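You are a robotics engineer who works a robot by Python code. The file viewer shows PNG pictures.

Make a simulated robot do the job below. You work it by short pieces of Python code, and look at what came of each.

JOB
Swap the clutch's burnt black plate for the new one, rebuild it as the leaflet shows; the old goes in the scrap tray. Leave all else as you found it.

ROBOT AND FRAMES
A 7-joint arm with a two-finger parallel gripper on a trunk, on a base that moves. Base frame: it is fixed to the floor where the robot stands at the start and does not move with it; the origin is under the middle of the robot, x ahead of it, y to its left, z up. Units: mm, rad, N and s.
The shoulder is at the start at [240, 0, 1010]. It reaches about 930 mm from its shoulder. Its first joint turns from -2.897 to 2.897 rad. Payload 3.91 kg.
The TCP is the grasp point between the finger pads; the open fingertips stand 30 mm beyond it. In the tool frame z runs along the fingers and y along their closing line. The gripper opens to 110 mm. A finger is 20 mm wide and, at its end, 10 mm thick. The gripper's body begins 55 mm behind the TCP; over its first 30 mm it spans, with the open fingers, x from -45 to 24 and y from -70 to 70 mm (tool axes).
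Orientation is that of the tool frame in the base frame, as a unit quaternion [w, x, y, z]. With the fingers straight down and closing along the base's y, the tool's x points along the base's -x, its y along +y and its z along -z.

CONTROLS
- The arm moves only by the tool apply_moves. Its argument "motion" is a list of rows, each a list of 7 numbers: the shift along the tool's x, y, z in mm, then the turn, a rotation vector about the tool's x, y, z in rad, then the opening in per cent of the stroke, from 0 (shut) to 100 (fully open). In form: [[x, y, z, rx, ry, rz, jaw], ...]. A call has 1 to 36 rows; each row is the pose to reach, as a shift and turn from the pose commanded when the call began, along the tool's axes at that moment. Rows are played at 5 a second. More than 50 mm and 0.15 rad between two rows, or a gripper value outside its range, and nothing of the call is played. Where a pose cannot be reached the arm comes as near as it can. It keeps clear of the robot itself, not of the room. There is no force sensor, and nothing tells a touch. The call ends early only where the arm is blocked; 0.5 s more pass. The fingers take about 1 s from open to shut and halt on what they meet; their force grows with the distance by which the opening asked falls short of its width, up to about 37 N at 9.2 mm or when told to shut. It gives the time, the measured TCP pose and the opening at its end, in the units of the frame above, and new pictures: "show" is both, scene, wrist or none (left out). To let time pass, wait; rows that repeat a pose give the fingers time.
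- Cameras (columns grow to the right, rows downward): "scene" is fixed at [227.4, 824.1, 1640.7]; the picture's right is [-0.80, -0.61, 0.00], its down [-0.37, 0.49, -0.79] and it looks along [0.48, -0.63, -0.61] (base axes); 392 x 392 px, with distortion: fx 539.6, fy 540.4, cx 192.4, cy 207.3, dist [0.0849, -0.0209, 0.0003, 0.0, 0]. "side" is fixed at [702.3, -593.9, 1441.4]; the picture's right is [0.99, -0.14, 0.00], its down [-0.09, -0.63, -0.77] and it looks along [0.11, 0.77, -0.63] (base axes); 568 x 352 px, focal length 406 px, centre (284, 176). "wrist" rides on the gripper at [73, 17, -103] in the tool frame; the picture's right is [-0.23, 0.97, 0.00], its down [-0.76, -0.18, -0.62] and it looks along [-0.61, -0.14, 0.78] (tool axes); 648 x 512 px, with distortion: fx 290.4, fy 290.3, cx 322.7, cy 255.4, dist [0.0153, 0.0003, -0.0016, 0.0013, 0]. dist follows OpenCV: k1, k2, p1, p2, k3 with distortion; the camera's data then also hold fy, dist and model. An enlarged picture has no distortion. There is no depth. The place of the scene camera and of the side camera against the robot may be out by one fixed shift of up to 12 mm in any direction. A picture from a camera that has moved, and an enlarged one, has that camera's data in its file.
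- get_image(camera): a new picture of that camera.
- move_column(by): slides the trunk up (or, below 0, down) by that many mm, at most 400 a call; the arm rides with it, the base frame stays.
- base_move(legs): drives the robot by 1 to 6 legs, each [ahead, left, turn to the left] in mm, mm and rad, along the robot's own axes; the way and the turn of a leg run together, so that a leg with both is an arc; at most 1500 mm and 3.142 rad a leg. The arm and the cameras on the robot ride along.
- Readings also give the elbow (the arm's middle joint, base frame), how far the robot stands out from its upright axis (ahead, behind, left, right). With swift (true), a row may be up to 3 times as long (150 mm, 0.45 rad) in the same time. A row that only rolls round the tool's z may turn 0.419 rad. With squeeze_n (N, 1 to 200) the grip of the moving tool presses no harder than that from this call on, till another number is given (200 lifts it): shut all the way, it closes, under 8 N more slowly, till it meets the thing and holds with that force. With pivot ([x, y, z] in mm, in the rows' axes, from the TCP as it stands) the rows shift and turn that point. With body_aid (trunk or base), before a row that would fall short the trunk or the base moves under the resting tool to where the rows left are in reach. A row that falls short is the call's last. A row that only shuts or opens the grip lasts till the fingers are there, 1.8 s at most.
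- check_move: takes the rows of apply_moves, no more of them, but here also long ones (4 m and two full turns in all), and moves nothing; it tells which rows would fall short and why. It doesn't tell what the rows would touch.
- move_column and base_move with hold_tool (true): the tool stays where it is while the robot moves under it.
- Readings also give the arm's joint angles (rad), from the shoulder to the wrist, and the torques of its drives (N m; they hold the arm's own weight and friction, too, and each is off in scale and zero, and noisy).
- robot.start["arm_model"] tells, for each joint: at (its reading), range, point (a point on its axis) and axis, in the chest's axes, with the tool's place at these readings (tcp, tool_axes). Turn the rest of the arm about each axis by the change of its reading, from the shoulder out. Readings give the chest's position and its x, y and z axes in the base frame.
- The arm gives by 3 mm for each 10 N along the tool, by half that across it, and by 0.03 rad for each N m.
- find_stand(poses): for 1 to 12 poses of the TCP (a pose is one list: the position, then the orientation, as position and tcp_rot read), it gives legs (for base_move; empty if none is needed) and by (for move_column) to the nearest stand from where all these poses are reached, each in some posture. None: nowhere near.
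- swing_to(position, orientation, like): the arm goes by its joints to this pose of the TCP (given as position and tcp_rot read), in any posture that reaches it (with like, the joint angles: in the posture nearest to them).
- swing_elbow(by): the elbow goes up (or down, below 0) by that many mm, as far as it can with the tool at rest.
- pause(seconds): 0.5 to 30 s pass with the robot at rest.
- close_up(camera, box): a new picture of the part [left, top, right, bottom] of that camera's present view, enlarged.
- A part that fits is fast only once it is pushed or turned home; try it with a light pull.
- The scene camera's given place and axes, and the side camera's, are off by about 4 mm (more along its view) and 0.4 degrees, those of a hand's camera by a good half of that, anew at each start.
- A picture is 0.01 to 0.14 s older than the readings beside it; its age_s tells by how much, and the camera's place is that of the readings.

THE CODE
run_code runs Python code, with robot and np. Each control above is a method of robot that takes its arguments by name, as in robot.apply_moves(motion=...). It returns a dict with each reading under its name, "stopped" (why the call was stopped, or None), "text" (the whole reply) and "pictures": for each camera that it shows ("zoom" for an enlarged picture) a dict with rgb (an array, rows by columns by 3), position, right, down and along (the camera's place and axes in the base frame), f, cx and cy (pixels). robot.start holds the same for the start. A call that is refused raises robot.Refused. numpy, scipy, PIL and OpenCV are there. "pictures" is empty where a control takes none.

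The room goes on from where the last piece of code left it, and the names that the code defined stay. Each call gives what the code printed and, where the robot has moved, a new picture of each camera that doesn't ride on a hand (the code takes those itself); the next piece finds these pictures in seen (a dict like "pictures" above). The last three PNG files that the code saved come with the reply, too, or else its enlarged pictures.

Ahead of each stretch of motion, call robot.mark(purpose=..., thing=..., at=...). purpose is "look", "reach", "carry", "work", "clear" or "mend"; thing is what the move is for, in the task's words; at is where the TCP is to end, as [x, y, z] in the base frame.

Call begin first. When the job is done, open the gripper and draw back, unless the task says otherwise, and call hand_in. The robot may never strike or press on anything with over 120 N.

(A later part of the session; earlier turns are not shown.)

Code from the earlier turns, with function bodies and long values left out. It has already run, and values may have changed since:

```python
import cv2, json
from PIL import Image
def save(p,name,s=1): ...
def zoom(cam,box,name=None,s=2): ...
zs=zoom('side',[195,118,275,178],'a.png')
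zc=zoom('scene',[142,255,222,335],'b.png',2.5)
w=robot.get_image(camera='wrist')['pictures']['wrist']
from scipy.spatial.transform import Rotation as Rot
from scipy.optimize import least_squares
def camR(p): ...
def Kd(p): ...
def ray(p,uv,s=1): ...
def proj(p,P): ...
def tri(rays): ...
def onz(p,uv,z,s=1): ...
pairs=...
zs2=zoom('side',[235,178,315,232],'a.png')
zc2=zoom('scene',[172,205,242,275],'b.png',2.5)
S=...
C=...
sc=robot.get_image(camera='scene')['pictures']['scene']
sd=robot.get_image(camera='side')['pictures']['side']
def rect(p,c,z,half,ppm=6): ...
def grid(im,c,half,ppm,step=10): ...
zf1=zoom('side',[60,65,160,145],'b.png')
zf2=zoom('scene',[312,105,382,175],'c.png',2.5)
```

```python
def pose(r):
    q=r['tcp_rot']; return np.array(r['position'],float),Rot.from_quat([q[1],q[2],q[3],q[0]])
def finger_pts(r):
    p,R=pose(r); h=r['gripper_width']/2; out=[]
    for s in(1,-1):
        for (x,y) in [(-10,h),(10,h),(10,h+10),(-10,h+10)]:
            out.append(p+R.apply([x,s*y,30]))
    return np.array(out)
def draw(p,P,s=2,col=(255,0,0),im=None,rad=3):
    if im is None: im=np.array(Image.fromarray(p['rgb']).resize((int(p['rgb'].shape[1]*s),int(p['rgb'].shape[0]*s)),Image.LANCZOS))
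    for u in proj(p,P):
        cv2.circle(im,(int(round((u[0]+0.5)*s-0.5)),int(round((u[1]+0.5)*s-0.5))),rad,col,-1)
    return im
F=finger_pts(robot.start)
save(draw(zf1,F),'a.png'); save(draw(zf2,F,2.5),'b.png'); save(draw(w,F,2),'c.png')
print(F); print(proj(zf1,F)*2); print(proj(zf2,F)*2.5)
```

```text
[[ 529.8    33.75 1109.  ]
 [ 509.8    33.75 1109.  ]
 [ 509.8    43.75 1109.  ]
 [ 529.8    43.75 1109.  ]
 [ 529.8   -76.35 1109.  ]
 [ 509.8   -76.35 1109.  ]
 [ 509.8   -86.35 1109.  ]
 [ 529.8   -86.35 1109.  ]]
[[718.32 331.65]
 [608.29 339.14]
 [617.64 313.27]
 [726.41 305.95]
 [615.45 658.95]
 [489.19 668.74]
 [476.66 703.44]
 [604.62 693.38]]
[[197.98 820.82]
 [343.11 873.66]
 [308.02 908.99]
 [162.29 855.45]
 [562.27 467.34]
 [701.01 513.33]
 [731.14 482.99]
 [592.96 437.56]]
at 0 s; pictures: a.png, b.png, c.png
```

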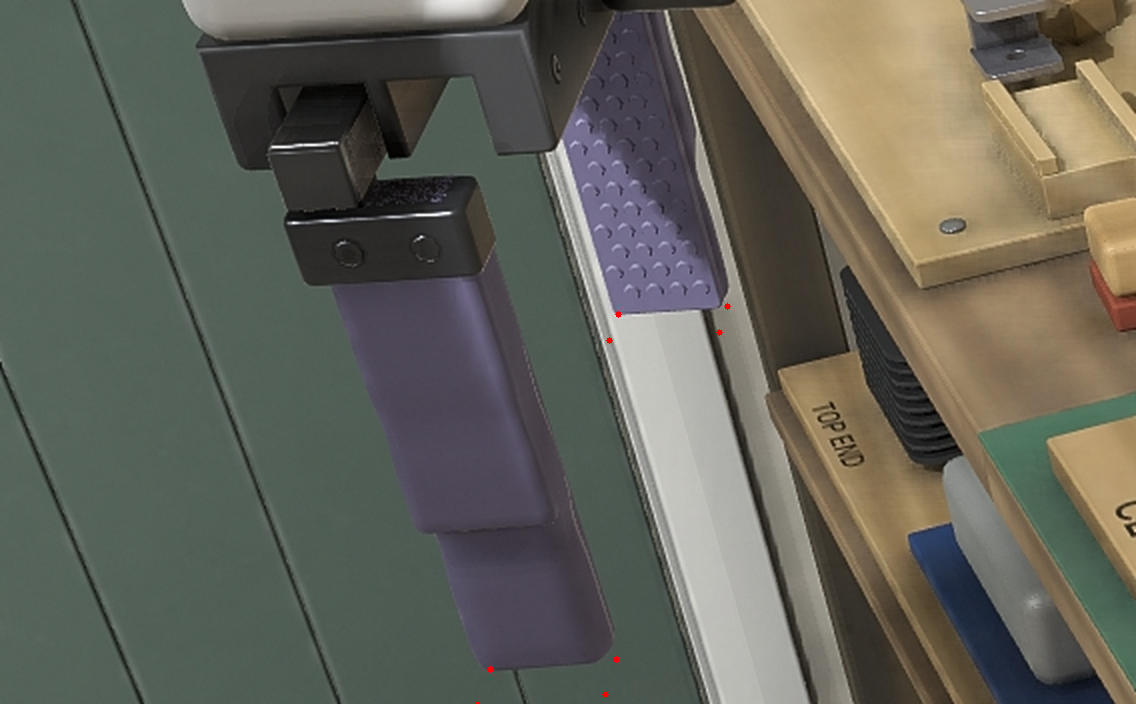

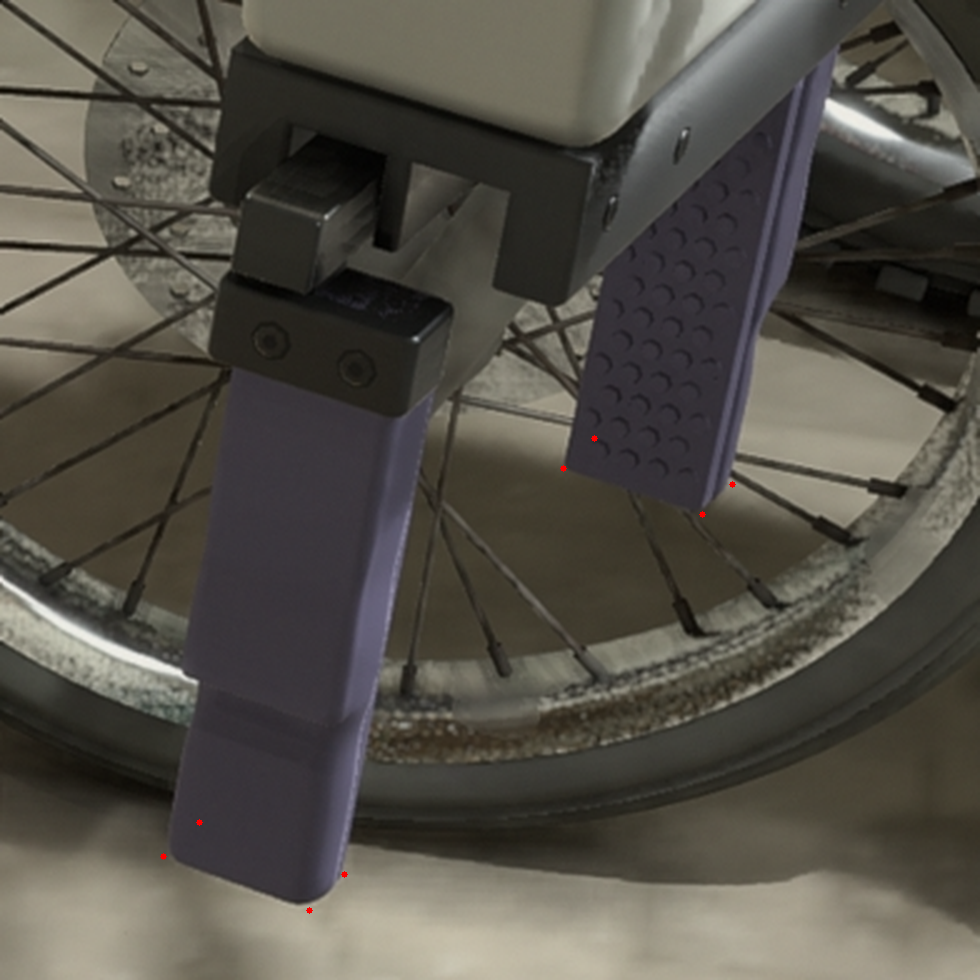

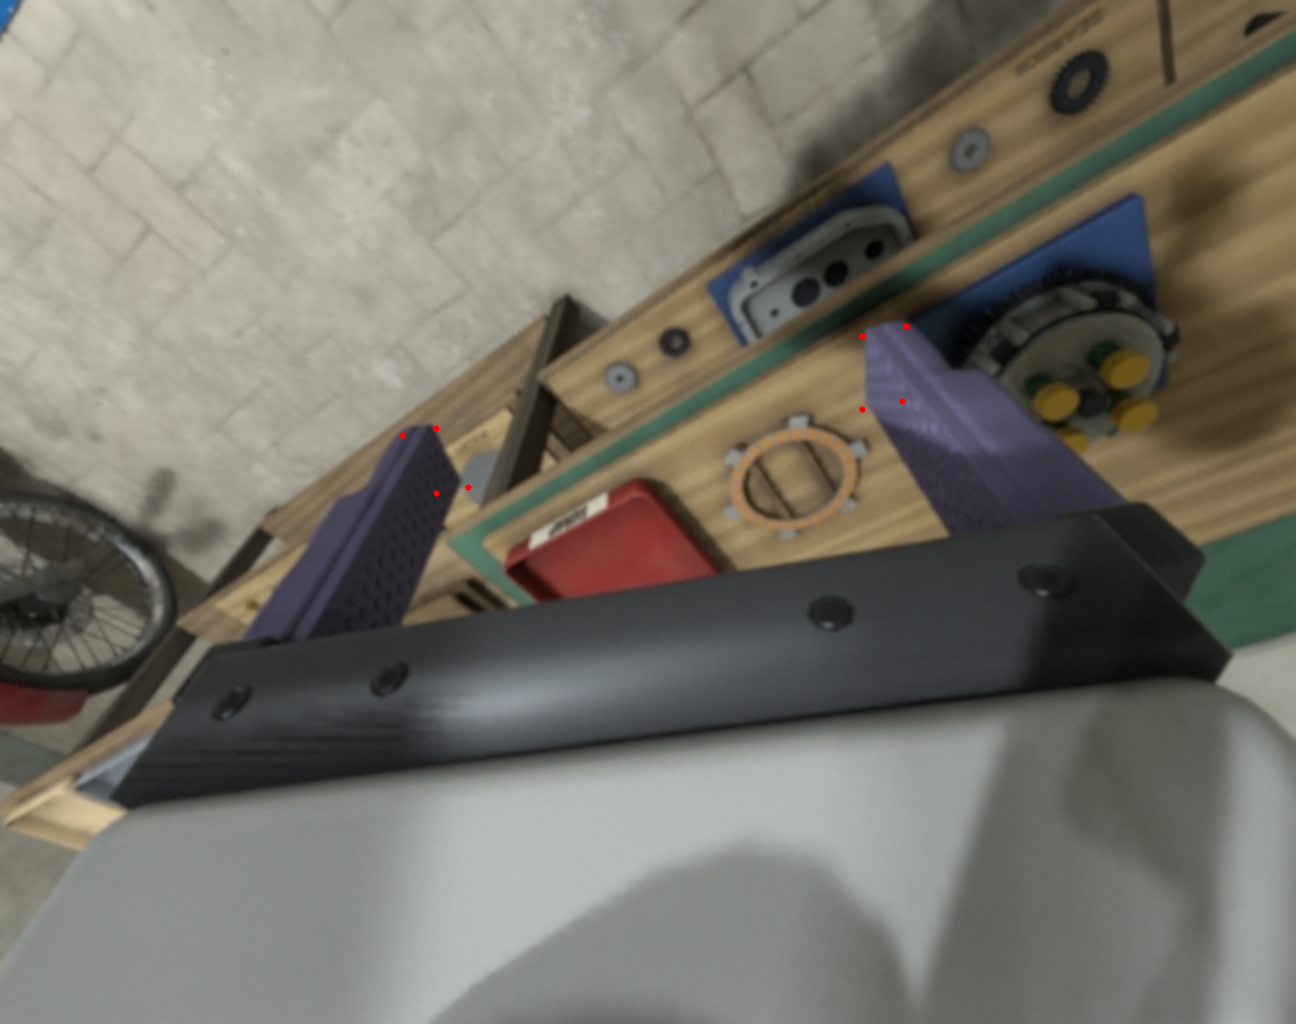

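```python
za=zoom('side',[420,205,490,265],'a.png')
zb=zoom('scene',[105,140,175,210],'b.png',2.5)
zoom('side',[150,5,260,75],'c.png')
```

```text
at 0 s; pictures: a.png, b.png, c.png
```

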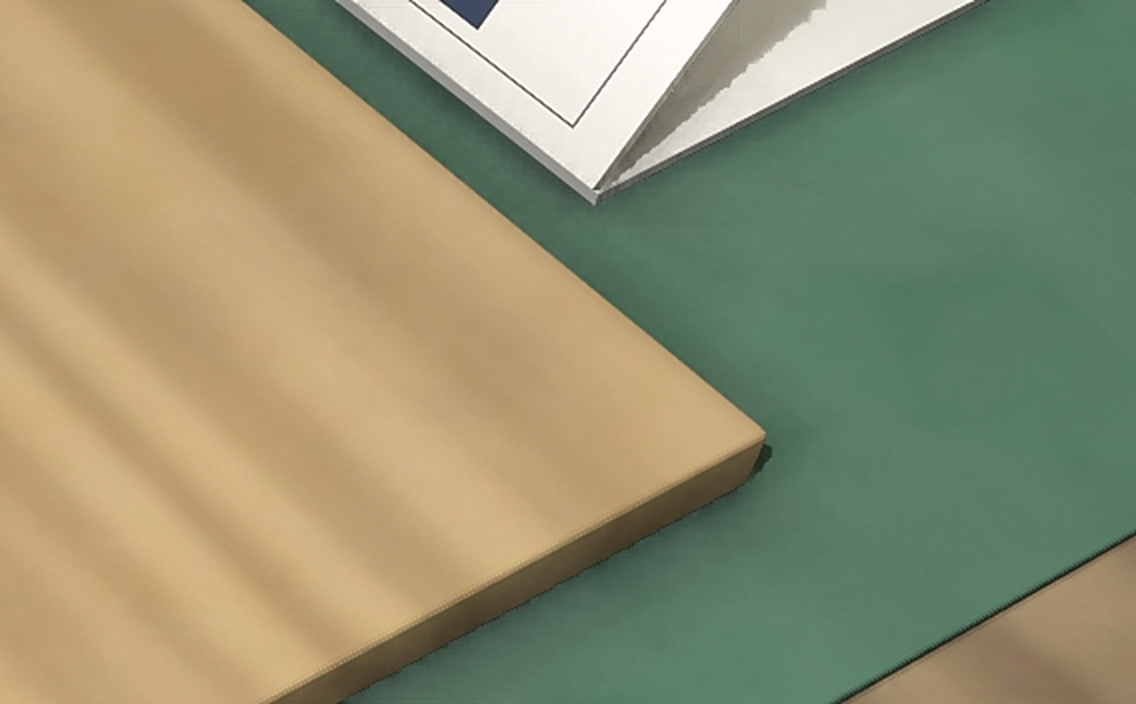

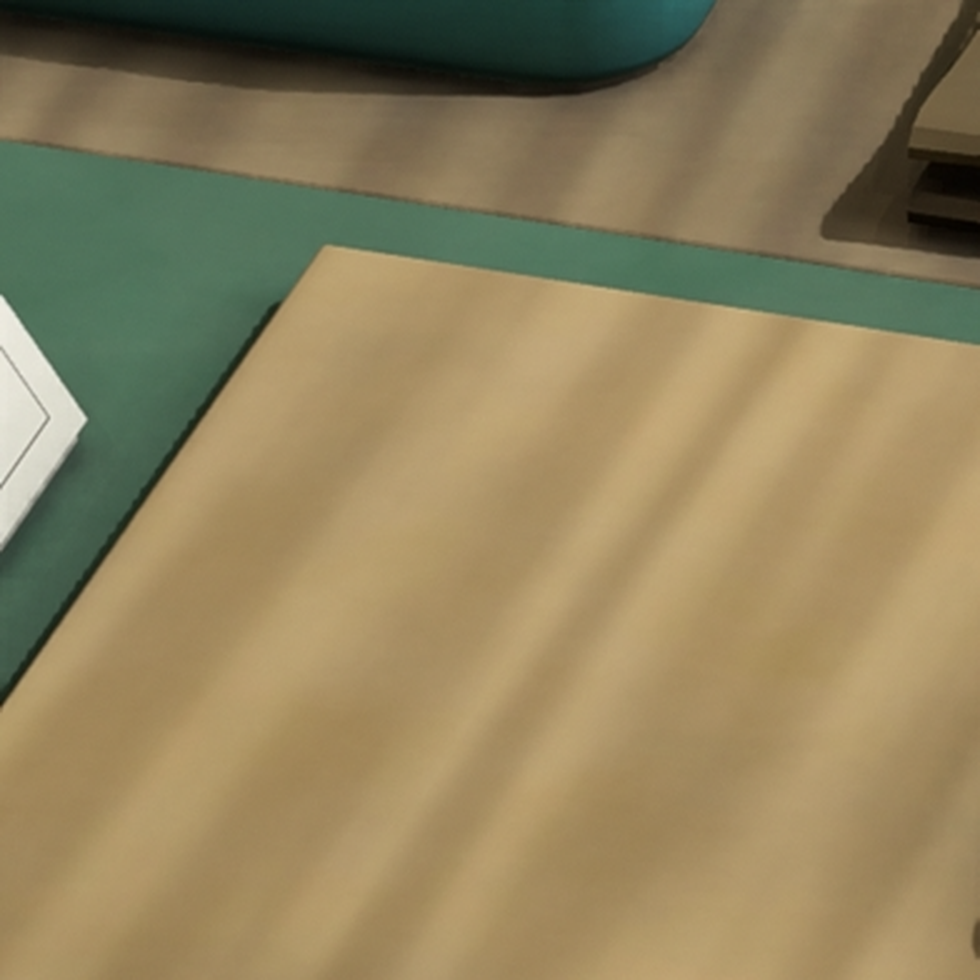

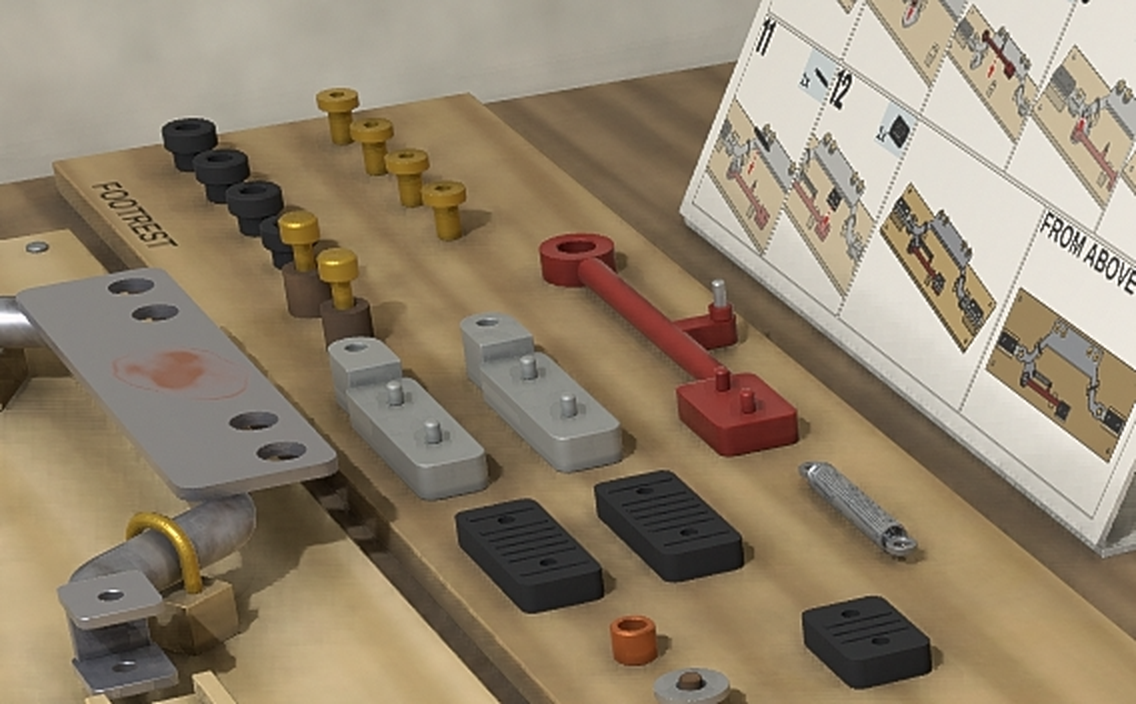

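```python
# leaflet corners from both cameras
Ls=[(795,60),(1096,192),(918,441),(684,262)]
for a,b in [((1096,192),(135,226)),((918,441),(335,511)),((684,262),(115,825))]:
    print(tri([ray(sd,a,2),ray(sc,b,3)]))
TR=tri([ray(sd,(1096,192),2),ray(sc,(135,226),3)])[0];BR=tri([ray(sd,(918,441),2),ray(sc,(335,511),3)])[0];BL=tri([ray(sd,(684,262),2),ray(sc,(115,825),3)])[0]
ex=(BR-BL);Wl=np.linalg.norm(ex);ex/=Wl;ey=BR-TR;ey-=ex*(ey@ex);Hl=np.linalg.norm(ey);ey/=Hl;TL=BL-ey*Hl
print(Wl,Hl)
def leaf(u0,v0,u1,v1,ppm=8,cam='side'):
    cs=np.array([TL+ex*u+ey*v for u in(u0,u1) for v in(v0,v1)]);px=proj(sd if cam=='side' else sc,cs)
    lim=(568,352) if cam=='side' else (392,392)
    z=zoom(cam,[max(0,int(px[:,0].min())),max(0,int(px[:,1].min())),min(lim[0],int(px[:,0].max())+1),min(lim[1],int(px[:,1].max())+1)])
    U,V=np.meshgrid(np.arange(u0,u1,1/ppm),np.arange(v0,v1,1/ppm))
    P=TL+U[...,None]*ex+V[...,None]*ey
    q=proj(z,P.reshape(-1,3)).reshape(U.shape+(2,)).astype('f4')
    return cv2.remap(z['rgb'],q[...,0],q[...,1],cv2.INTER_CUBIC)
save(leaf(0,0,Wl,Hl,2.5),'a.png')
save(np.hstack([leaf(Wl*0.02,Hl*0.10,Wl*0.22,Hl*0.40,7),leaf(Wl*0.40,Hl*0.38,Wl*0.60,Hl*0.68,7)[:int(np.ceil(Hl*0.3*7))]]),'b.png')
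save(leaf(Wl*0.02,Hl*0.66,Wl*0.42,Hl*0.98,7),'c.png')
```

```text
(array([1301.04,   25.32, 1064.92]), [np.float64(2.266737355570979), np.float64(2.2667373555707835)])
(array([1164.51,  -33.85,  804.36]), [np.float64(3.8009559257938923), np.float64(3.8009559257936925)])
(array([1005.77,  355.23,  801.36]), [np.float64(1.4559550061346043), np.float64(1.4559550061346482)])
420.233329586091 300.05687691349493
at 0 s; pictures: a.png, b.png, c.png
```

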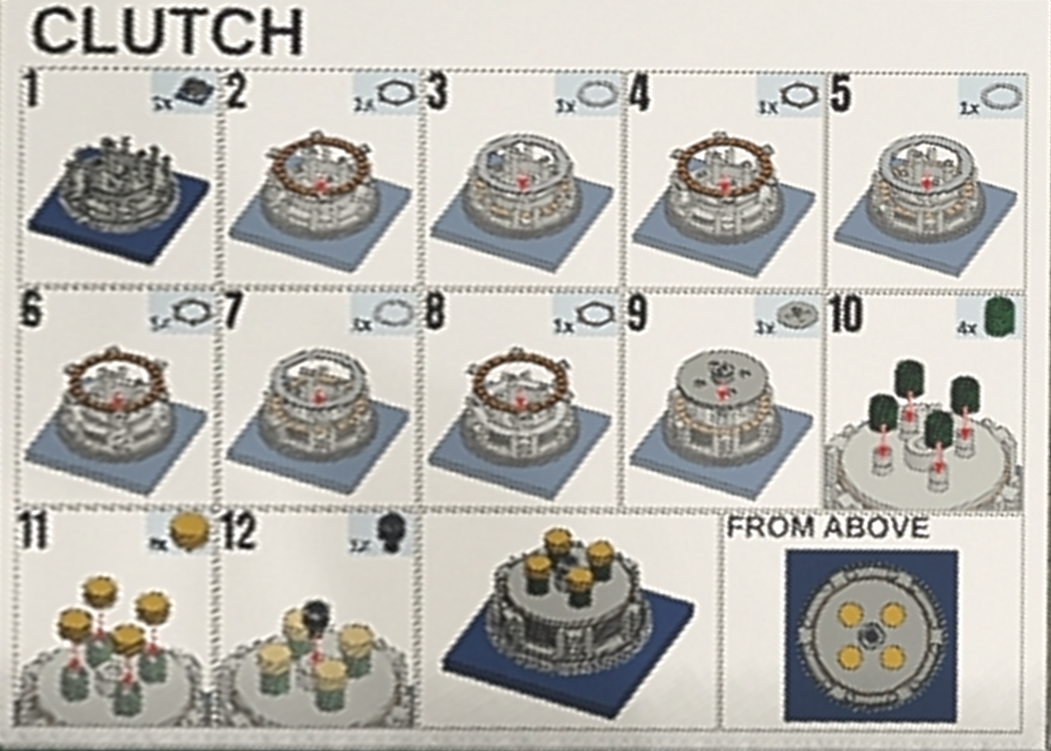

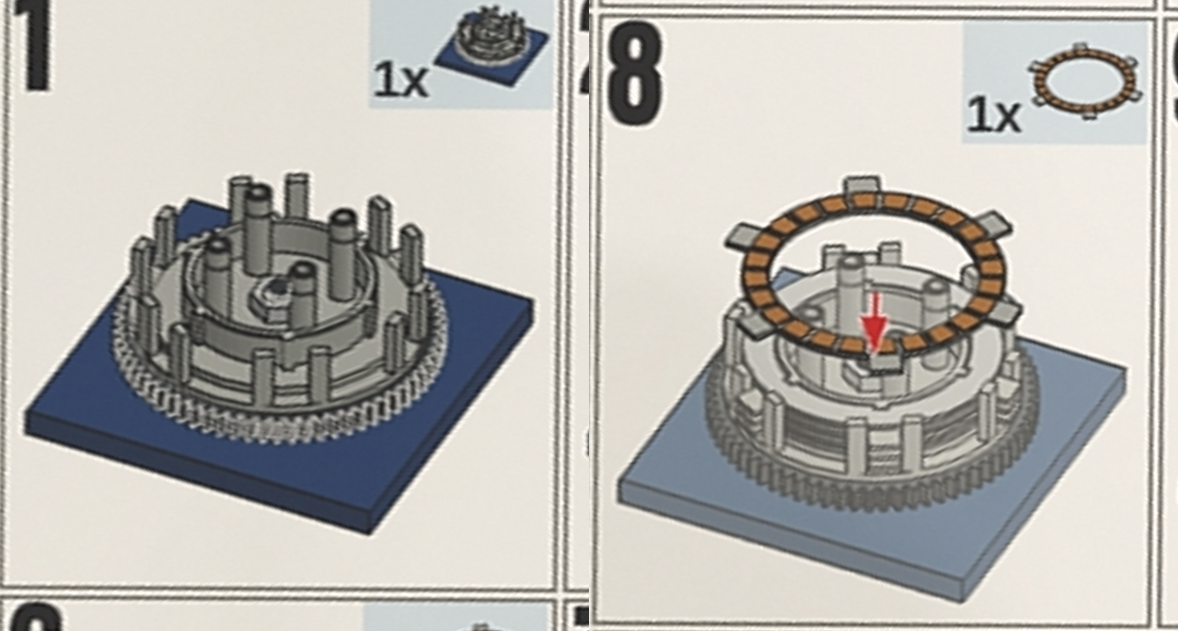

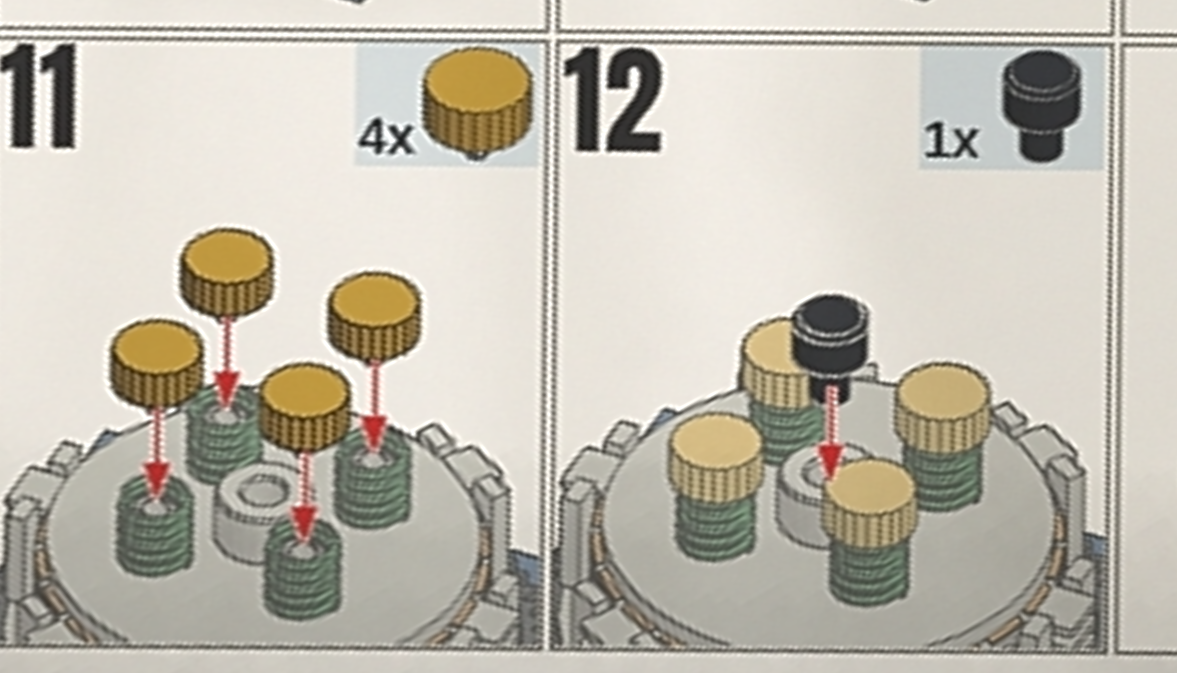

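```python
from scipy.spatial import ConvexHull
from scipy import ndimage as ndi
CAL={'side':np.zeros(6),'scene':np.zeros(6)}
NOM={n:robot.start['pictures'][n] for n in CAL}
def cal(p,c=None):
    n=p['cam']
    if n not in CAL: return p
    c=CAL[n] if c is None else c
    q=dict(p); R=Rot.from_rotvec(c[3:]*1e-3).as_matrix(); M=camR(NOM[n])@R.T
    q['position']=NOM[n]['position']+c[:3]; q['right'],q['down'],q['along']=M
    return q
def pj(p,P):
    Q=(np.atleast_2d(P)-p['position'])@np.array([p['right'],p['down'],p['along']]).T
    return np.stack([p['f']*Q[:,0]/Q[:,2]+p['cx'],p.get('fy',p['f'])*Q[:,1]/Q[:,2]+p['cy']],1)
def look(cam,P,mm=None):
    "enlarged picture round the point P; mm = width of the field"
    if cam=='wrist':
        base=robot.get_image(camera='wrist')['pictures']['wrist']
    else: base=NOM[cam]
    H,W=base['rgb'].shape[:2]; u=proj(base,P)[0]
    k=6 if mm is None else min(6,W/(mm*base['f']/np.linalg.norm(np.array(P)-base['position'])))
    hw,hh=W/k/2,H/k/2; u=np.clip(u,[hw,hh],[W-hw,H-hh])
    z=dict(zoom(cam,[int(u[0]-hw),int(u[1]-hh),int(u[0]+hw),int(u[1]+hh)])); z['cam']=cam; z['cx']-=.5; z['cy']-=.5
    M=camR(z); z['right'],z['down'],z['along']=M
    return cal(z)
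def both(P,mm=None): return [look('side',P,mm),look('scene',P,mm)]
def f_purple(im):
    im=im.astype(float); return (im[...,2]-im[...,1])/(im.mean(2)+25)
def f_gold(im):
    im=im.astype(float); return (im[...,0]-im[...,2])/(im[...,0]+im[...,2]+15)
def cyl(c,r,z0,z1,n=48,ax=(0,0)):
    a=np.arange(n)*2*np.pi/n; ring=np.stack([r*np.cos(a),r*np.sin(a),0*a],1)
    P=np.vstack([ring+[0,0,z0],ring+[0,0,z1]])
    return Rot.from_rotvec([ax[0],ax[1],0]).apply(P)+c
def rbox(lo,hi,r):
    d=np.random.RandomState(0).randn(600,3); d/=np.linalg.norm(d,axis=1)[:,None]
    lo=np.array(lo)+r;hi=np.array(hi)-r
    return np.where(d>0,hi,lo)+r*d
def contour(p,P,step=3):
    "samples on the outline: index pairs, weights, normals"
    u=pj(p,P); v=ConvexHull(u).vertices; out=[]; acc=0
    for a,b in zip(v,np.roll(v,-1)):
        L=np.linalg.norm(u[b]-u[a]); t=(u[b]-u[a])/L; s=acc
        while s<L: out.append((a,b,s/L,t[1],-t[0])); s+=step
        acc=s-L
    o=np.array(out); return o[:,0].astype(int),o[:,1].astype(int),o[:,2:3],o[:,3:5]
def edges(p,feat,u,n,rng,signed=True):
    s=np.arange(-rng,rng+.01,.25); Q=u[:,None,:]+s[None,:,None]*n[:,None,:]
    F=feat if feat.ndim==3 else feat[...,None]
    g=np.stack([ndi.gaussian_filter1d(ndi.map_coordinates(F[...,k],[Q[...,1],Q[...,0]],order=1,mode='nearest'),3,axis=1,order=1) for k in range(F.shape[2])],-1)
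    g=-g[...,0] if signed else np.linalg.norm(g,axis=2)
    i=g.argmax(1); H,W=F.shape[:2]
    ok=(i>0)&(i<len(s)-1)&(u[:,0]>2)&(u[:,0]<W-3)&(u[:,1]>2)&(u[:,1]<H-3)
    return u+s[i][:,None]*n,g.max(1),ok
def fitc(pics,model,x0,featf,valid=None,rngs=(10,5,2.5,2),signed=True,prior=None,thr=.3):
    x=np.array(x0,float); feats=[featf(p['rgb']) for p in pics]
    for rng in rngs:
        obs=[]; B=model(x)
        for ip,p in enumerate(pics):
            for ib,P in enumerate(B):
                a,b,t,n=contour(p,P); X=P[a]*(1-t)+P[b]*t
                e,g,ok=edges(p,feats[ip],pj(p,X),n,rng,signed)
                if valid is not None: ok&=valid(ip,ib,X,x)
                if ok.sum()<3: continue
                ok&=g>thr*np.percentile(g[ok],75)
                obs.append((ip,ib,a[ok],b[ok],t[ok],n[ok],e[ok]))
        def res(y):
            B=model(y); r=[((pj(pics[ip],B[ib][a]*(1-t)+B[ib][b]*t)-e)*n).sum(1) for ip,ib,a,b,t,n,e in obs]
            if prior is not None: r.append((y-np.array(x0))/np.array(prior))
            return np.concatenate(r)
        s=least_squares(res,x,loss='cauchy',f_scale=max(.4,rng/5),x_scale=1.0); x=s.x
    return x,obs,np.median(abs(s.fun))
def overlay(pics,B,obs=None,name='a.png',s=2,crop=None):
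    ims=[]
    for ip,p in enumerate(pics):
        im=np.array(Image.fromarray(p['rgb']).resize((int(p['rgb'].shape[1]*s),int(p['rgb'].shape[0]*s)),Image.LANCZOS))
        for P in B:
            u=pj(p,P); u=(u[ConvexHull(u).vertices]+.5)*s-.5
            cv2.polylines(im,[np.round(u*16).astype('i4')],True,(255,0,0),1,cv2.LINE_AA,4)
        for o in obs or []:
            if o[0]==ip:
                for e in (o[6]+.5)*s-.5: cv2.circle(im,(int(round(e[0])),int(round(e[1]))),1,(0,255,255),-1)
        if crop is not None:
            c=((pj(p,crop[0])[0]+.5)*s).astype(int); h=crop[1]; im=np.pad(im,((h,h),(h,h),(0,0)))[max(0,c[1]):max(0,c[1])+2*h,max(0,c[0]):max(0,c[0])+2*h]
        ims.append(im)
    H=max(i.shape[0] for i in ims); save(np.hstack([np.pad(i,((0,H-i.shape[0]),(0,0),(0,0))) for i in ims]),name)
def fing_model(R,gap,rr=2.0,th=10.,wd=20.):
    # x: tip centre (3), d_gap
    def m(x):
        h=(gap+x[3])/2
        return [x[:3]+R.apply(rbox([-wd/2,h,-30],[wd/2,h+th,0],rr)),x[:3]+R.apply(rbox([-wd/2,-h-th,-30],[wd/2,-h,0],rr))]
    return m
p0,R0=pose(robot.start); tip0=p0+R0.apply([0,0,30])
pics0=[look('side',tip0,200),look('scene',tip0,150)]
for ip in (0,1):
    def mm(x): 
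        B=fing_model(R0,110.,x[4],x[5],x[6])(x); return B
    x,obs,e=fitc([pics0[ip]],mm,[*(tip0+[0,0,4*(ip==0)]),0,2,10,20],f_purple,lambda ip,ib,X,x:X[:,2]<x[2]+17,prior=[3,3,3,.2,3,3,3])
    print(x,e,x[:3]-tip0); overlay([pics0[ip]],mm(x),obs,'ab'[ip]+'.png',2.5)
```

```text
[ 520.99  -20.24 1112.     -0.02    3.63    9.29   21.83] 0.2501006352493206 [1.19 1.06 3.  ]
[ 520.07  -21.91 1107.76   -0.04    1.82    9.78   20.63] 0.2469027219485672 [ 0.27 -0.61 -1.24]
at 0 s; pictures: a.png, b.png
```

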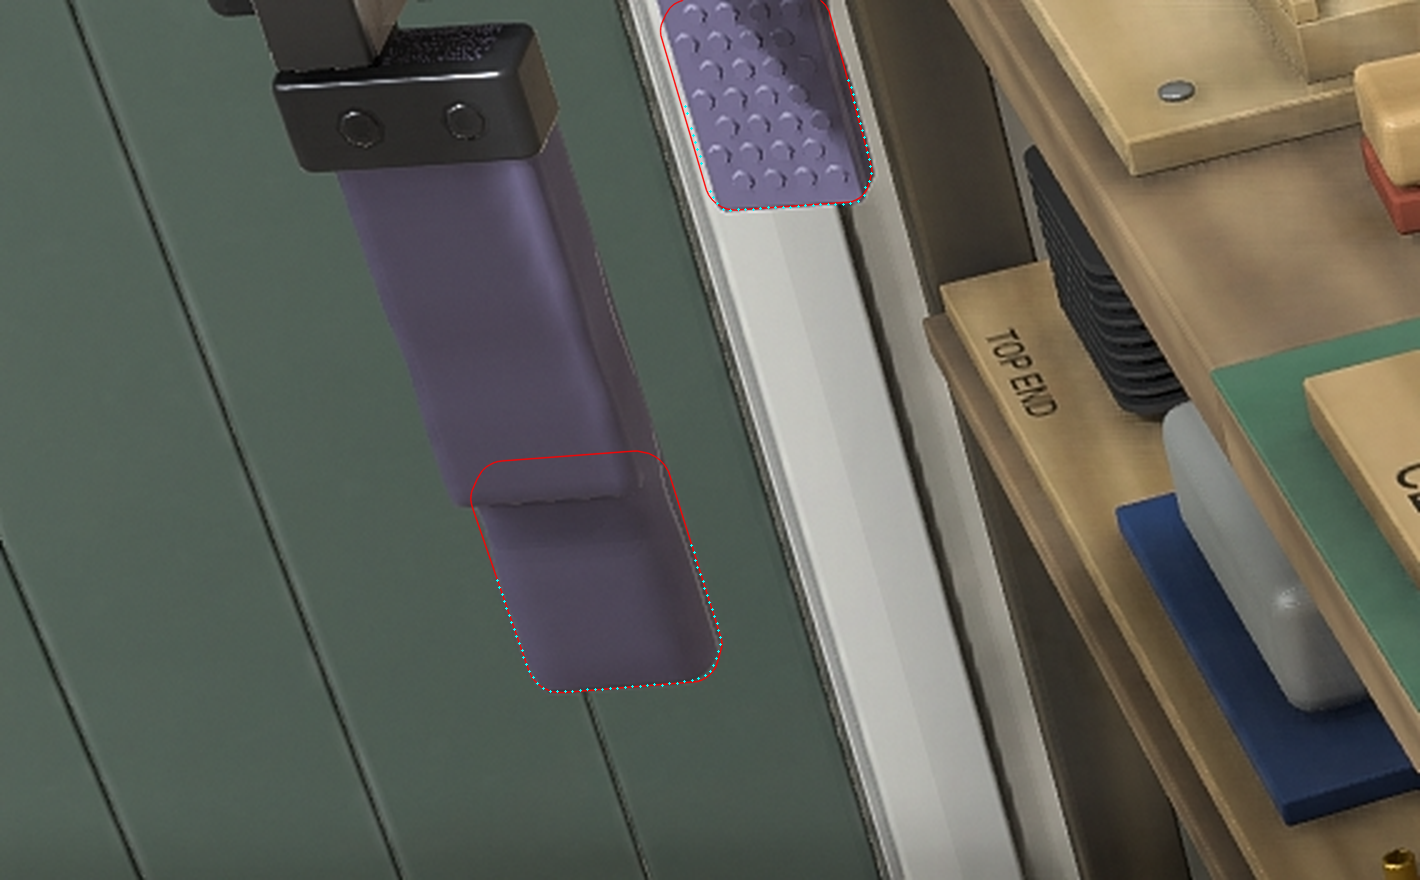

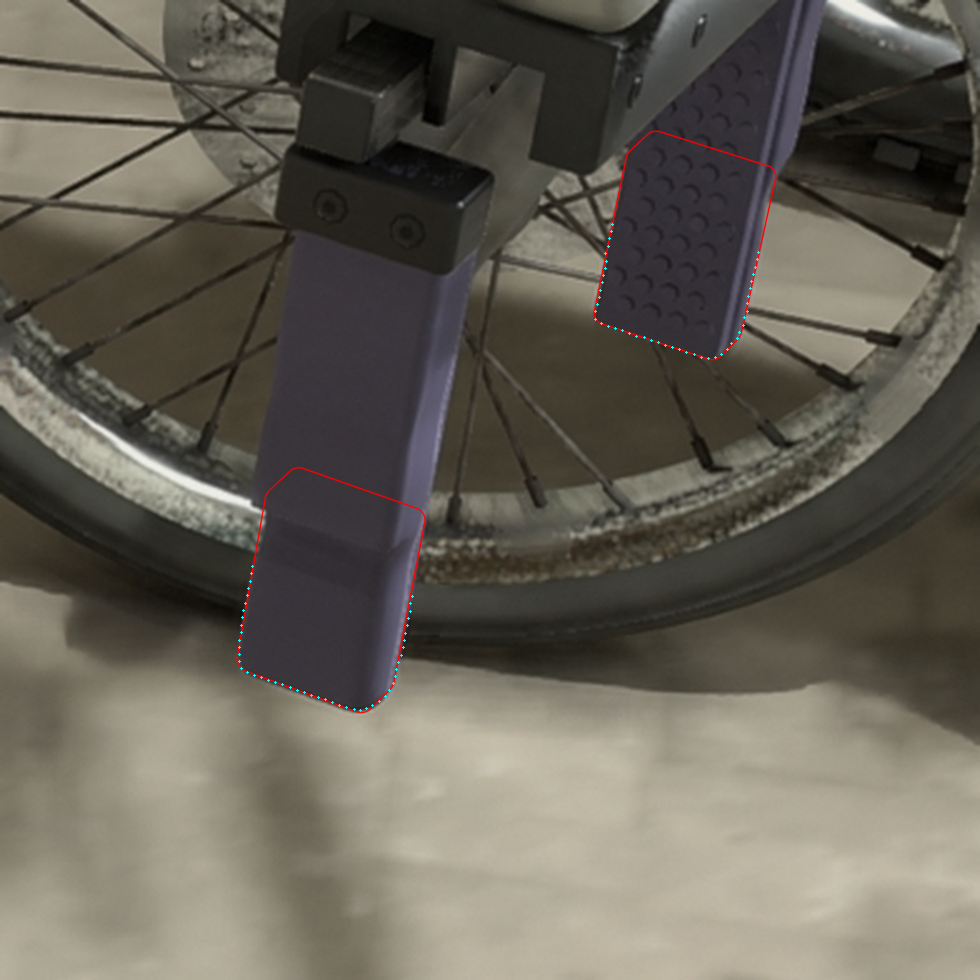

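```python
def nrm(p,uv,s=1,raw=True):
    u=(np.array(uv,float)+.5)/s-(0 if raw else .5)
    return np.array([(u[0]-p['cx'])/p['f'],(u[1]-p['cy'])/p.get('fy',p['f'])])
def nP(p,P):
    Q=np.array([p['right'],p['down'],p['along']])@(P-p['position']); return Q[:2]/Q[2]
DB=[]  # (side xy, scene xy, known or None, sigma_known, sigma_obs_mm)
for k,(a,b) in pairs.items(): DB.append([nrm(zs,a,2),nrm(zc,b,2.5),None,0,.3])
for a,b in [((149,293),(755,676)),((144,350),(808,630)),((286,547),(880,417)),((353,581),(857,367)),((694,583),(620,221)),((763,548),(544,208)),((926,355),(237,257)),((922,298),(180,295)),((764,117),(86,497)),((702,93),(105,553)),((394,91),(340,715)),((328,114),(426,732))]:
    DB.append([nrm(zs2,a,2),nrm(zc2,b,2.5),None,0,.5])
DB.append([nrm(za,(767,433),2),nrm(zb,(326,244),2.5),None,0,.4])
DB.append([nrm(za,(573,127),2),nrm(zb,(49,417),2.5),None,0,.2])
def f_rgb(im): return im.astype(float)
def fit_fing(pics,R,gap,tip,valid=None,prior=(4,4,4,.3)):
    m=fing_model(R,gap,2.2,9.6,20.4)
    v=lambda ip,ib,X,x:(X[:,2]<x[2]+17)&(True if valid is None else valid(ip,ib,X,x))
    x,obs,e=fitc(pics,m,[*tip,0],f_purple,v,rngs=(10,5,3),prior=prior)
    x,obs,e=fitc(pics,m,x,f_rgb,v,rngs=(2,1.5),signed=False,prior=prior,thr=.15)
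    return x,obs,e,m
xs=[fit_fing([pics0[ip]],R0,110.,tip0+[0,0,4*(ip==0)])[0] for ip in(0,1)]
DB.append([nP(pics0[0],xs[0][:3]),nP(pics0[1],xs[1][:3]),tip0,1.0,.2])
def bundle():
    def cams(c): return [cal({'cam':'side'},c[:6]),cal({'cam':'scene'},c[6:12])]
    def rays(cs,d):
        out=[]
        for p,n in zip(cs,d[:2]):
            v=n[0]*p['right']+n[1]*p['down']+p['along']; out.append((p['position'],v/np.linalg.norm(v)))
        return out
    def res(c):
        cs=cams(c); r=[c[:3]/7,c[3:6]/5,c[6:9]/7,c[9:12]/5]
        for d in DB:
            rs=rays(cs,d); P,_=tri(rs); nn=np.cross(rs[0][1],rs[1][1]); nn/=np.linalg.norm(nn)
            r.append([(rs[0][0]-rs[1][0])@nn/d[4]/1.4])
            if d[2] is not None: r.append((P-d[2])/d[3])
        return np.concatenate(r)
    s=least_squares(res,np.r_[CAL['side'],CAL['scene']],loss='soft_l1',f_scale=2); CAL['side'],CAL['scene']=s.x[:6],s.x[6:]
    cs=cams(s.x); return [tri(rays(cs,d)) for d in DB]
out=bundle(); print(CAL)
for P,e in out: print(P,round(e[0],2))
```

```text
{'side': array([ 0.09, -1.6 , -1.68, -1.55, -1.09,  2.66]), 'scene': array([ 1.85, -0.58,  0.88,  0.23,  0.29, -1.77])}
[685.65 215.72 904.29] 0.08
[671.31 252.17 904.28] 0.06
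[708.24 266.52 903.89] 0.09
[722.42 230.2  904.1 ] 0.01
[696.83 241.06 898.2 ] 0.07
[704.86  72.35 824.72] 0.21
[703.58  58.46 824.9 ] 0.26
[723.26   8.47 825.41] 0.03
[733.43  -0.18 825.08] 0.18
[787.44  -8.05 824.83] 0.01
[799.45  -2.46 825.44] 0.03
[833.64  39.1  824.78] 0.09
[835.3   52.92 824.82] 0.03
[815.8  103.02 824.92] 0.06
[805.63 111.38 824.37] 0.27
[751.65 119.4  824.68] 0.11
[739.01 114.39 824.75] 0.38
[1158.8  -102.19  812.34] 0.09
[1161.71  -25.02  810.2 ] 0.03
[ 519.76  -21.26 1109.02] 0.01
at 0 s; pictures: none, as the robot has not moved
```

```python
C0=np.array([696.9,241.1,885.])
pc=both(C0)
caps0={'S':[685.65,215.72,904.2],'W':[671.31,252.17,904.2],'N':[708.24,266.52,904.2],'E':[722.42,230.2,904.2]}
def capm(x): return [cyl(x[:3],x[3],-x[4],0)]
CAP={};Bs=[];ob=[]
for k,v in caps0.items():
    x,obs,e=fitc(pc,capm,[*v,11.3,10],f_rgb,rngs=(3,2,1.5),signed=False,thr=.2); print(k,x,e); CAP[k]=x[:3]; Bs+=capm(x); ob+=obs
Cc=np.mean(list(CAP.values()),0); print(Cc)
for k,v in CAP.items(): print(k,np.linalg.norm((v-Cc)[:2]),np.degrees(np.arctan2(*(v-Cc)[1::-1])))
x,obs,e=fitc(pc,capm,[Cc[0],Cc[1],875.5,53,4],f_rgb,rngs=(4,3,2,1.5),signed=False,thr=.2); print('pp',x,e); Bs+=capm(x); ob+=obs
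Bs+=[cyl(np.r_[Cc[:2],0],9,888.5,898.2),cyl(np.r_[Cc[:2],0],13,875.5,888.5)]+[cyl(np.r_[CAP[k][:2],0],9.2,875.5,894) for k in CAP]
overlay(pc[:1],Bs,ob,'a.png',3,(C0,520)); overlay(pc[1:],Bs,ob,'b.png',3,(C0,520))
```

```text
S [685.48 215.63 904.38  10.85   9.9 ] 0.26315520273332477
W [671.21 252.25 903.92  11.04   9.51] 0.22582233598227797
N [708.05 266.8  903.81  10.92   9.53] 0.2353892104322558
E [722.43 230.25 904.22  10.9    9.75] 0.26830822032013946
[696.79 241.23 904.08]
S 27.99115734048802 -113.83711796165754
W 27.85271629977407 156.70553792502102
N 27.93452660180073 66.23664075945014
E 27.889269118431905 -23.178777043451696
pp [696.71 241.41 874.42  53.24   4.68] 0.19345344210115684
at 0 s; pictures: a.png, b.png
```

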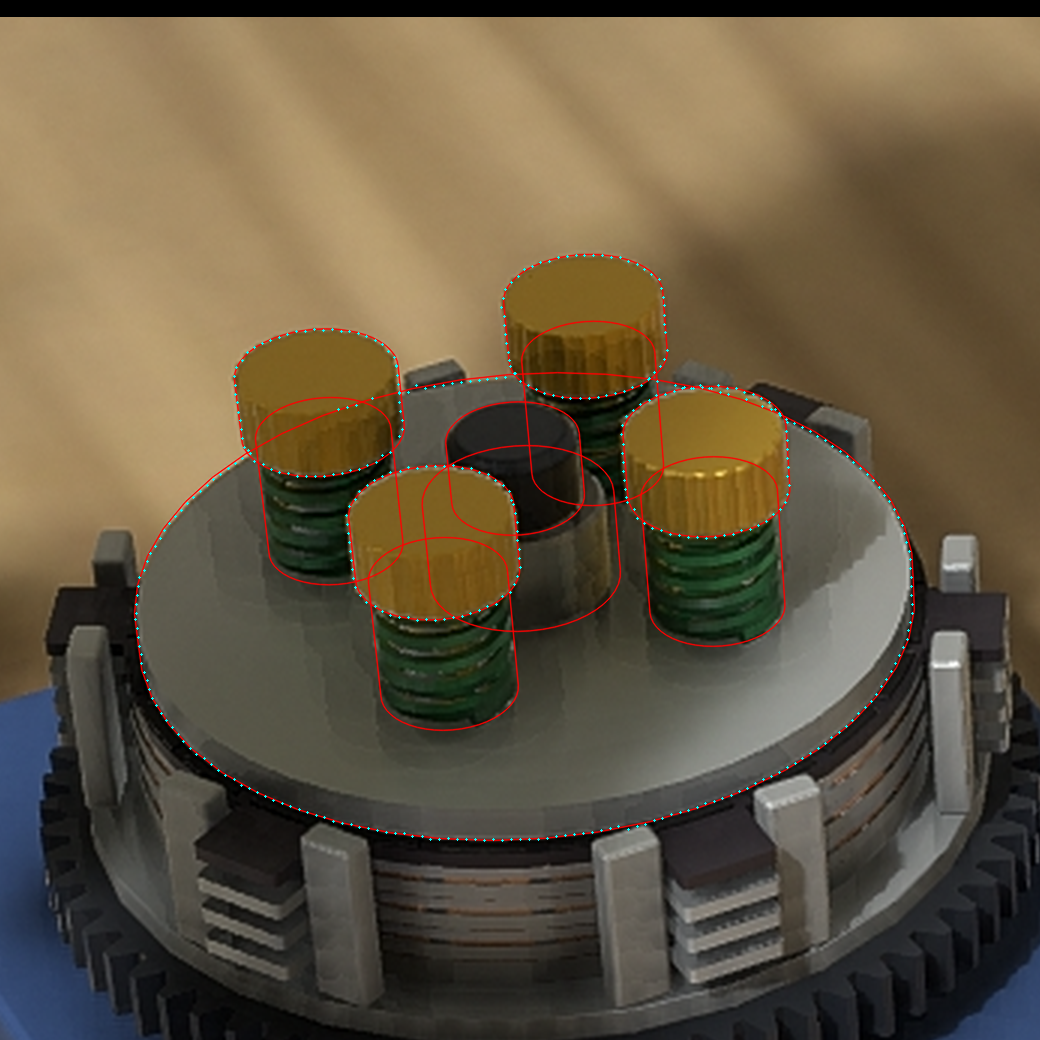

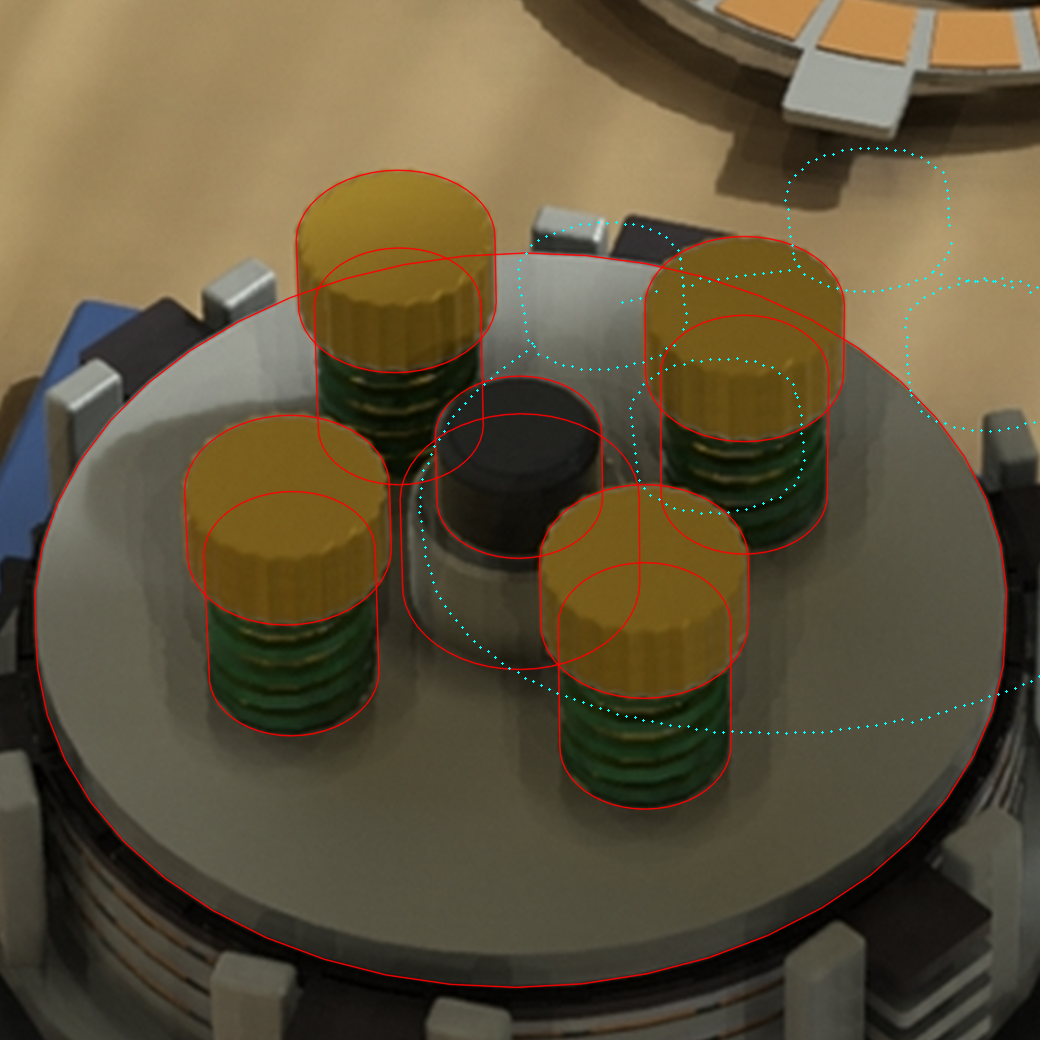

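```python
RD=Rot.from_quat([0,1,0,0])
def Rt(psi): return Rot.from_rotvec([0,0,psi])*RD
# commanded state: fingertip centre x,y,z, yaw, opening in mm
cmd=np.array([519.8,-21.3,1109.0,0.0,110.0]); last=robot.start; LOG=[]
def tcp(s): return [float(s[0]),float(s[1]),float(s[2]+30)]
def rows_of(states,frm):
    R=Rt(frm[3]).inv(); out=[]
    for s in states:
        d=-(s[3]-frm[3])
        out.append([*map(float,R.apply(np.array(s[:3])-frm[:3])),0.,0.,float(d),float(np.clip(s[4]/1.1,0,100))])
    return out
def plan(wps,frm=None,blend=18,vmax=45,vend=5,v0=8,acc=12,wmax=.145):
    "rows along a path with rounded corners; speeds in mm a row"
    frm=cmd if frm is None else frm
    W=[np.array(frm,float)]+[np.array(w,float) for w in wps]; pts=[W[0]]
    for i in range(1,len(W)-1):
        a,b,c=W[i-1:i+2]; la=max(np.linalg.norm((b-a)[:3]),1e-6); lc=max(np.linalg.norm((c-b)[:3]),1e-6)
        p=b+(a-b)*min(.5,blend/la); q=b+(c-b)*min(.5,blend/lc)
        pts+=[(1-t)**2*p+2*t*(1-t)*b+t*t*q for t in np.linspace(0,1,12)]
    pts.append(W[-1]); D=[pts[0]]
    for a,b in zip(pts,pts[1:]):
        n=int(max(np.linalg.norm((b-a)[:3])/.5,abs(b[3]-a[3])/.003,1)); D+=[a+(b-a)*(k+1)/n for k in range(n)]
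    D=np.array(D); ds=np.maximum(np.maximum(np.linalg.norm(np.diff(D[:,:3],axis=0),axis=1),abs(np.diff(D[:,3]))*vmax/wmax),1e-6)
    S=np.r_[0,np.cumsum(ds)]; sm=(S[1:]+S[:-1])/2
    v=np.minimum(vmax,np.minimum(np.sqrt(v0**2+2*acc*sm),np.sqrt(vend**2+2*acc*.6*(S[-1]-sm))))
    T=np.r_[0,np.cumsum(ds/v)]; n=max(1,int(np.ceil(T[-1])))
    return [np.array([np.interp(T[-1]*(k+1)/n,T,D[:,j]) for j in range(5)]) for k in range(n)]
def report(r):
    p,R=pose(r); tip=p+R.apply([0,0,30]); dr=(R*Rt(cmd[3]).inv()).as_rotvec()
    print('t %.1f'%r['time_s'],'cmd',cmd,'tip-cmd',tip-cmd[:3],'rot(mrad)',np.round(dr*1e3,1),'w',r['gripper_width'],'q7',r['joint angles'][6],'stop',r['stopped'])
def play(states,**kw):
    global cmd,last
    states=list(states)
    while states:
        part,states=states[:36],states[36:]
        r=robot.apply_moves(motion=rows_of(part,cmd),**kw); last=r; cmd=np.array(part[-1],float); LOG.append((cmd.copy(),r))
        if r['stopped']: report(r); print(r['text']); raise RuntimeError('stopped')
    report(r); return r
def go(wps,**kw):
    ak={k:kw.pop(k) for k in('squeeze_n',) if k in kw}
    return play(plan(wps,**kw),**ak)
A0=np.radians(-23.5)
st=plan([[*CAP['W'][:2],975,A0-np.pi,40],[*CAP['W'][:2],918,A0-np.pi,34]]); print(len(st))
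r=robot.check_move(motion=rows_of(st,cmd)); print(r['text'])
for ps in (-4.6,-4.3,1.2,1.5,1.8):
    st=[np.array([*CAP['W'][:2],930,0,40]),np.array([*CAP['W'][:2],900,ps/2,40]),np.array([*CAP['W'][:2],900,ps,40])]
    print(ps,robot.check_move(motion=rows_of(st,cmd))['text'])
```

```text
30
every row is in reach
-4.6 every row is in reach
-4.3 every row is in reach
1.2 every row is in reach
1.5 would fall short: row 3 (row 3: joint 6, 7 at its end (1 is at the shoulder); short by 2.0 mm and 0.175 rad; another posture of the arm reaches the last pose; with body_aid the robot looks for a place from which the rows are in reach)
1.8 would fall short: row 3 (row 3: joint 6, 7 at its end (1 is at the shoulder); short by 2.0 mm and 0.471 rad; another posture of the arm reaches the last pose; with body_aid the robot looks for a place from which the rows are in reach)
at 0 s; pictures: scene, side
```

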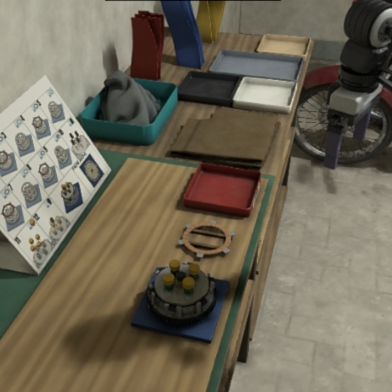

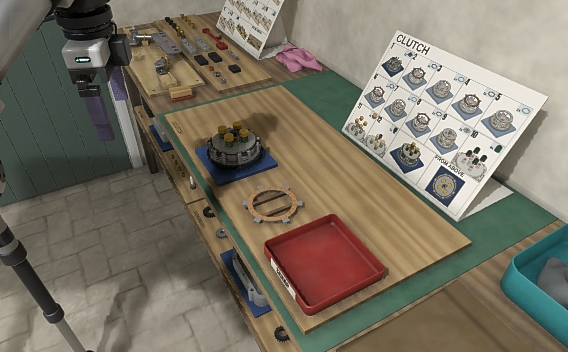

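```python
tgt=[*CAP['W'][:2],916,A0-np.pi,34]
robot.mark(purpose='reach',thing='first gold spring screw of the clutch',at=tcp(tgt))
go([[*CAP['W'][:2],965,A0-np.pi+.15,38],tgt],blend=30)
print(last['text'])
pp=both(cmd[:3]-[0,0,8])
x,obs,e,m=fit_fing(pp,Rt(cmd[3]),last['gripper_width'],cmd[:3]); print(x,x[:3]-cmd[:3],e)
overlay(pp,m(x),obs,'a.png',2.5,(cmd[:3],350))
w1=robot.get_image(camera='wrist')['pictures']['wrist']; save(draw(w1,np.array(list(CAP.values())),2),'b.png')
```

```text
t 6.5 cmd [671.21 252.25 916.    -3.55  34.  ] tip-cmd [-1.87 -0.43  0.1 ] rot(mrad) [ 0.4  2.  -2.7] w 38.2 q7 1.78 stop None
time_s: 6.5
position: [669.4, 251.8, 946.1]
tcp_rot: [0.0, 0.979, -0.205, -0.001]
gripper_width: 38.2
joint angles: [0.382, 1.922, -1.506, 1.737, -1.213, 1.576, 1.78]
joint torques: [-0.39, 17.64, 6.68, -2.57, 0.05, 0.09, 0.07]
elbow: [566.2, -91.6, 1139.1]
joints allow a turn about the tool's z of: [1.222, -4.712]
trunk travel left (down, up): [-525.0, 157.0]
robot x, y, heading: [0.8, -3.3, -0.006]
stands out: [758.0, 340.0, 340.0, 340.0]
chest position: [140.1, 0.2, 1011.0]
chest axes: [[1.0, 0.0, 0.0], [0.0, 1.0, 0.0], [0.0, 0.0, 1.0]]
[671.16 252.81 913.75   1.46] [-0.05  0.56 -2.25] 0.3310192060178913
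at 7 s; pictures: scene, side, a.png, b.png
```

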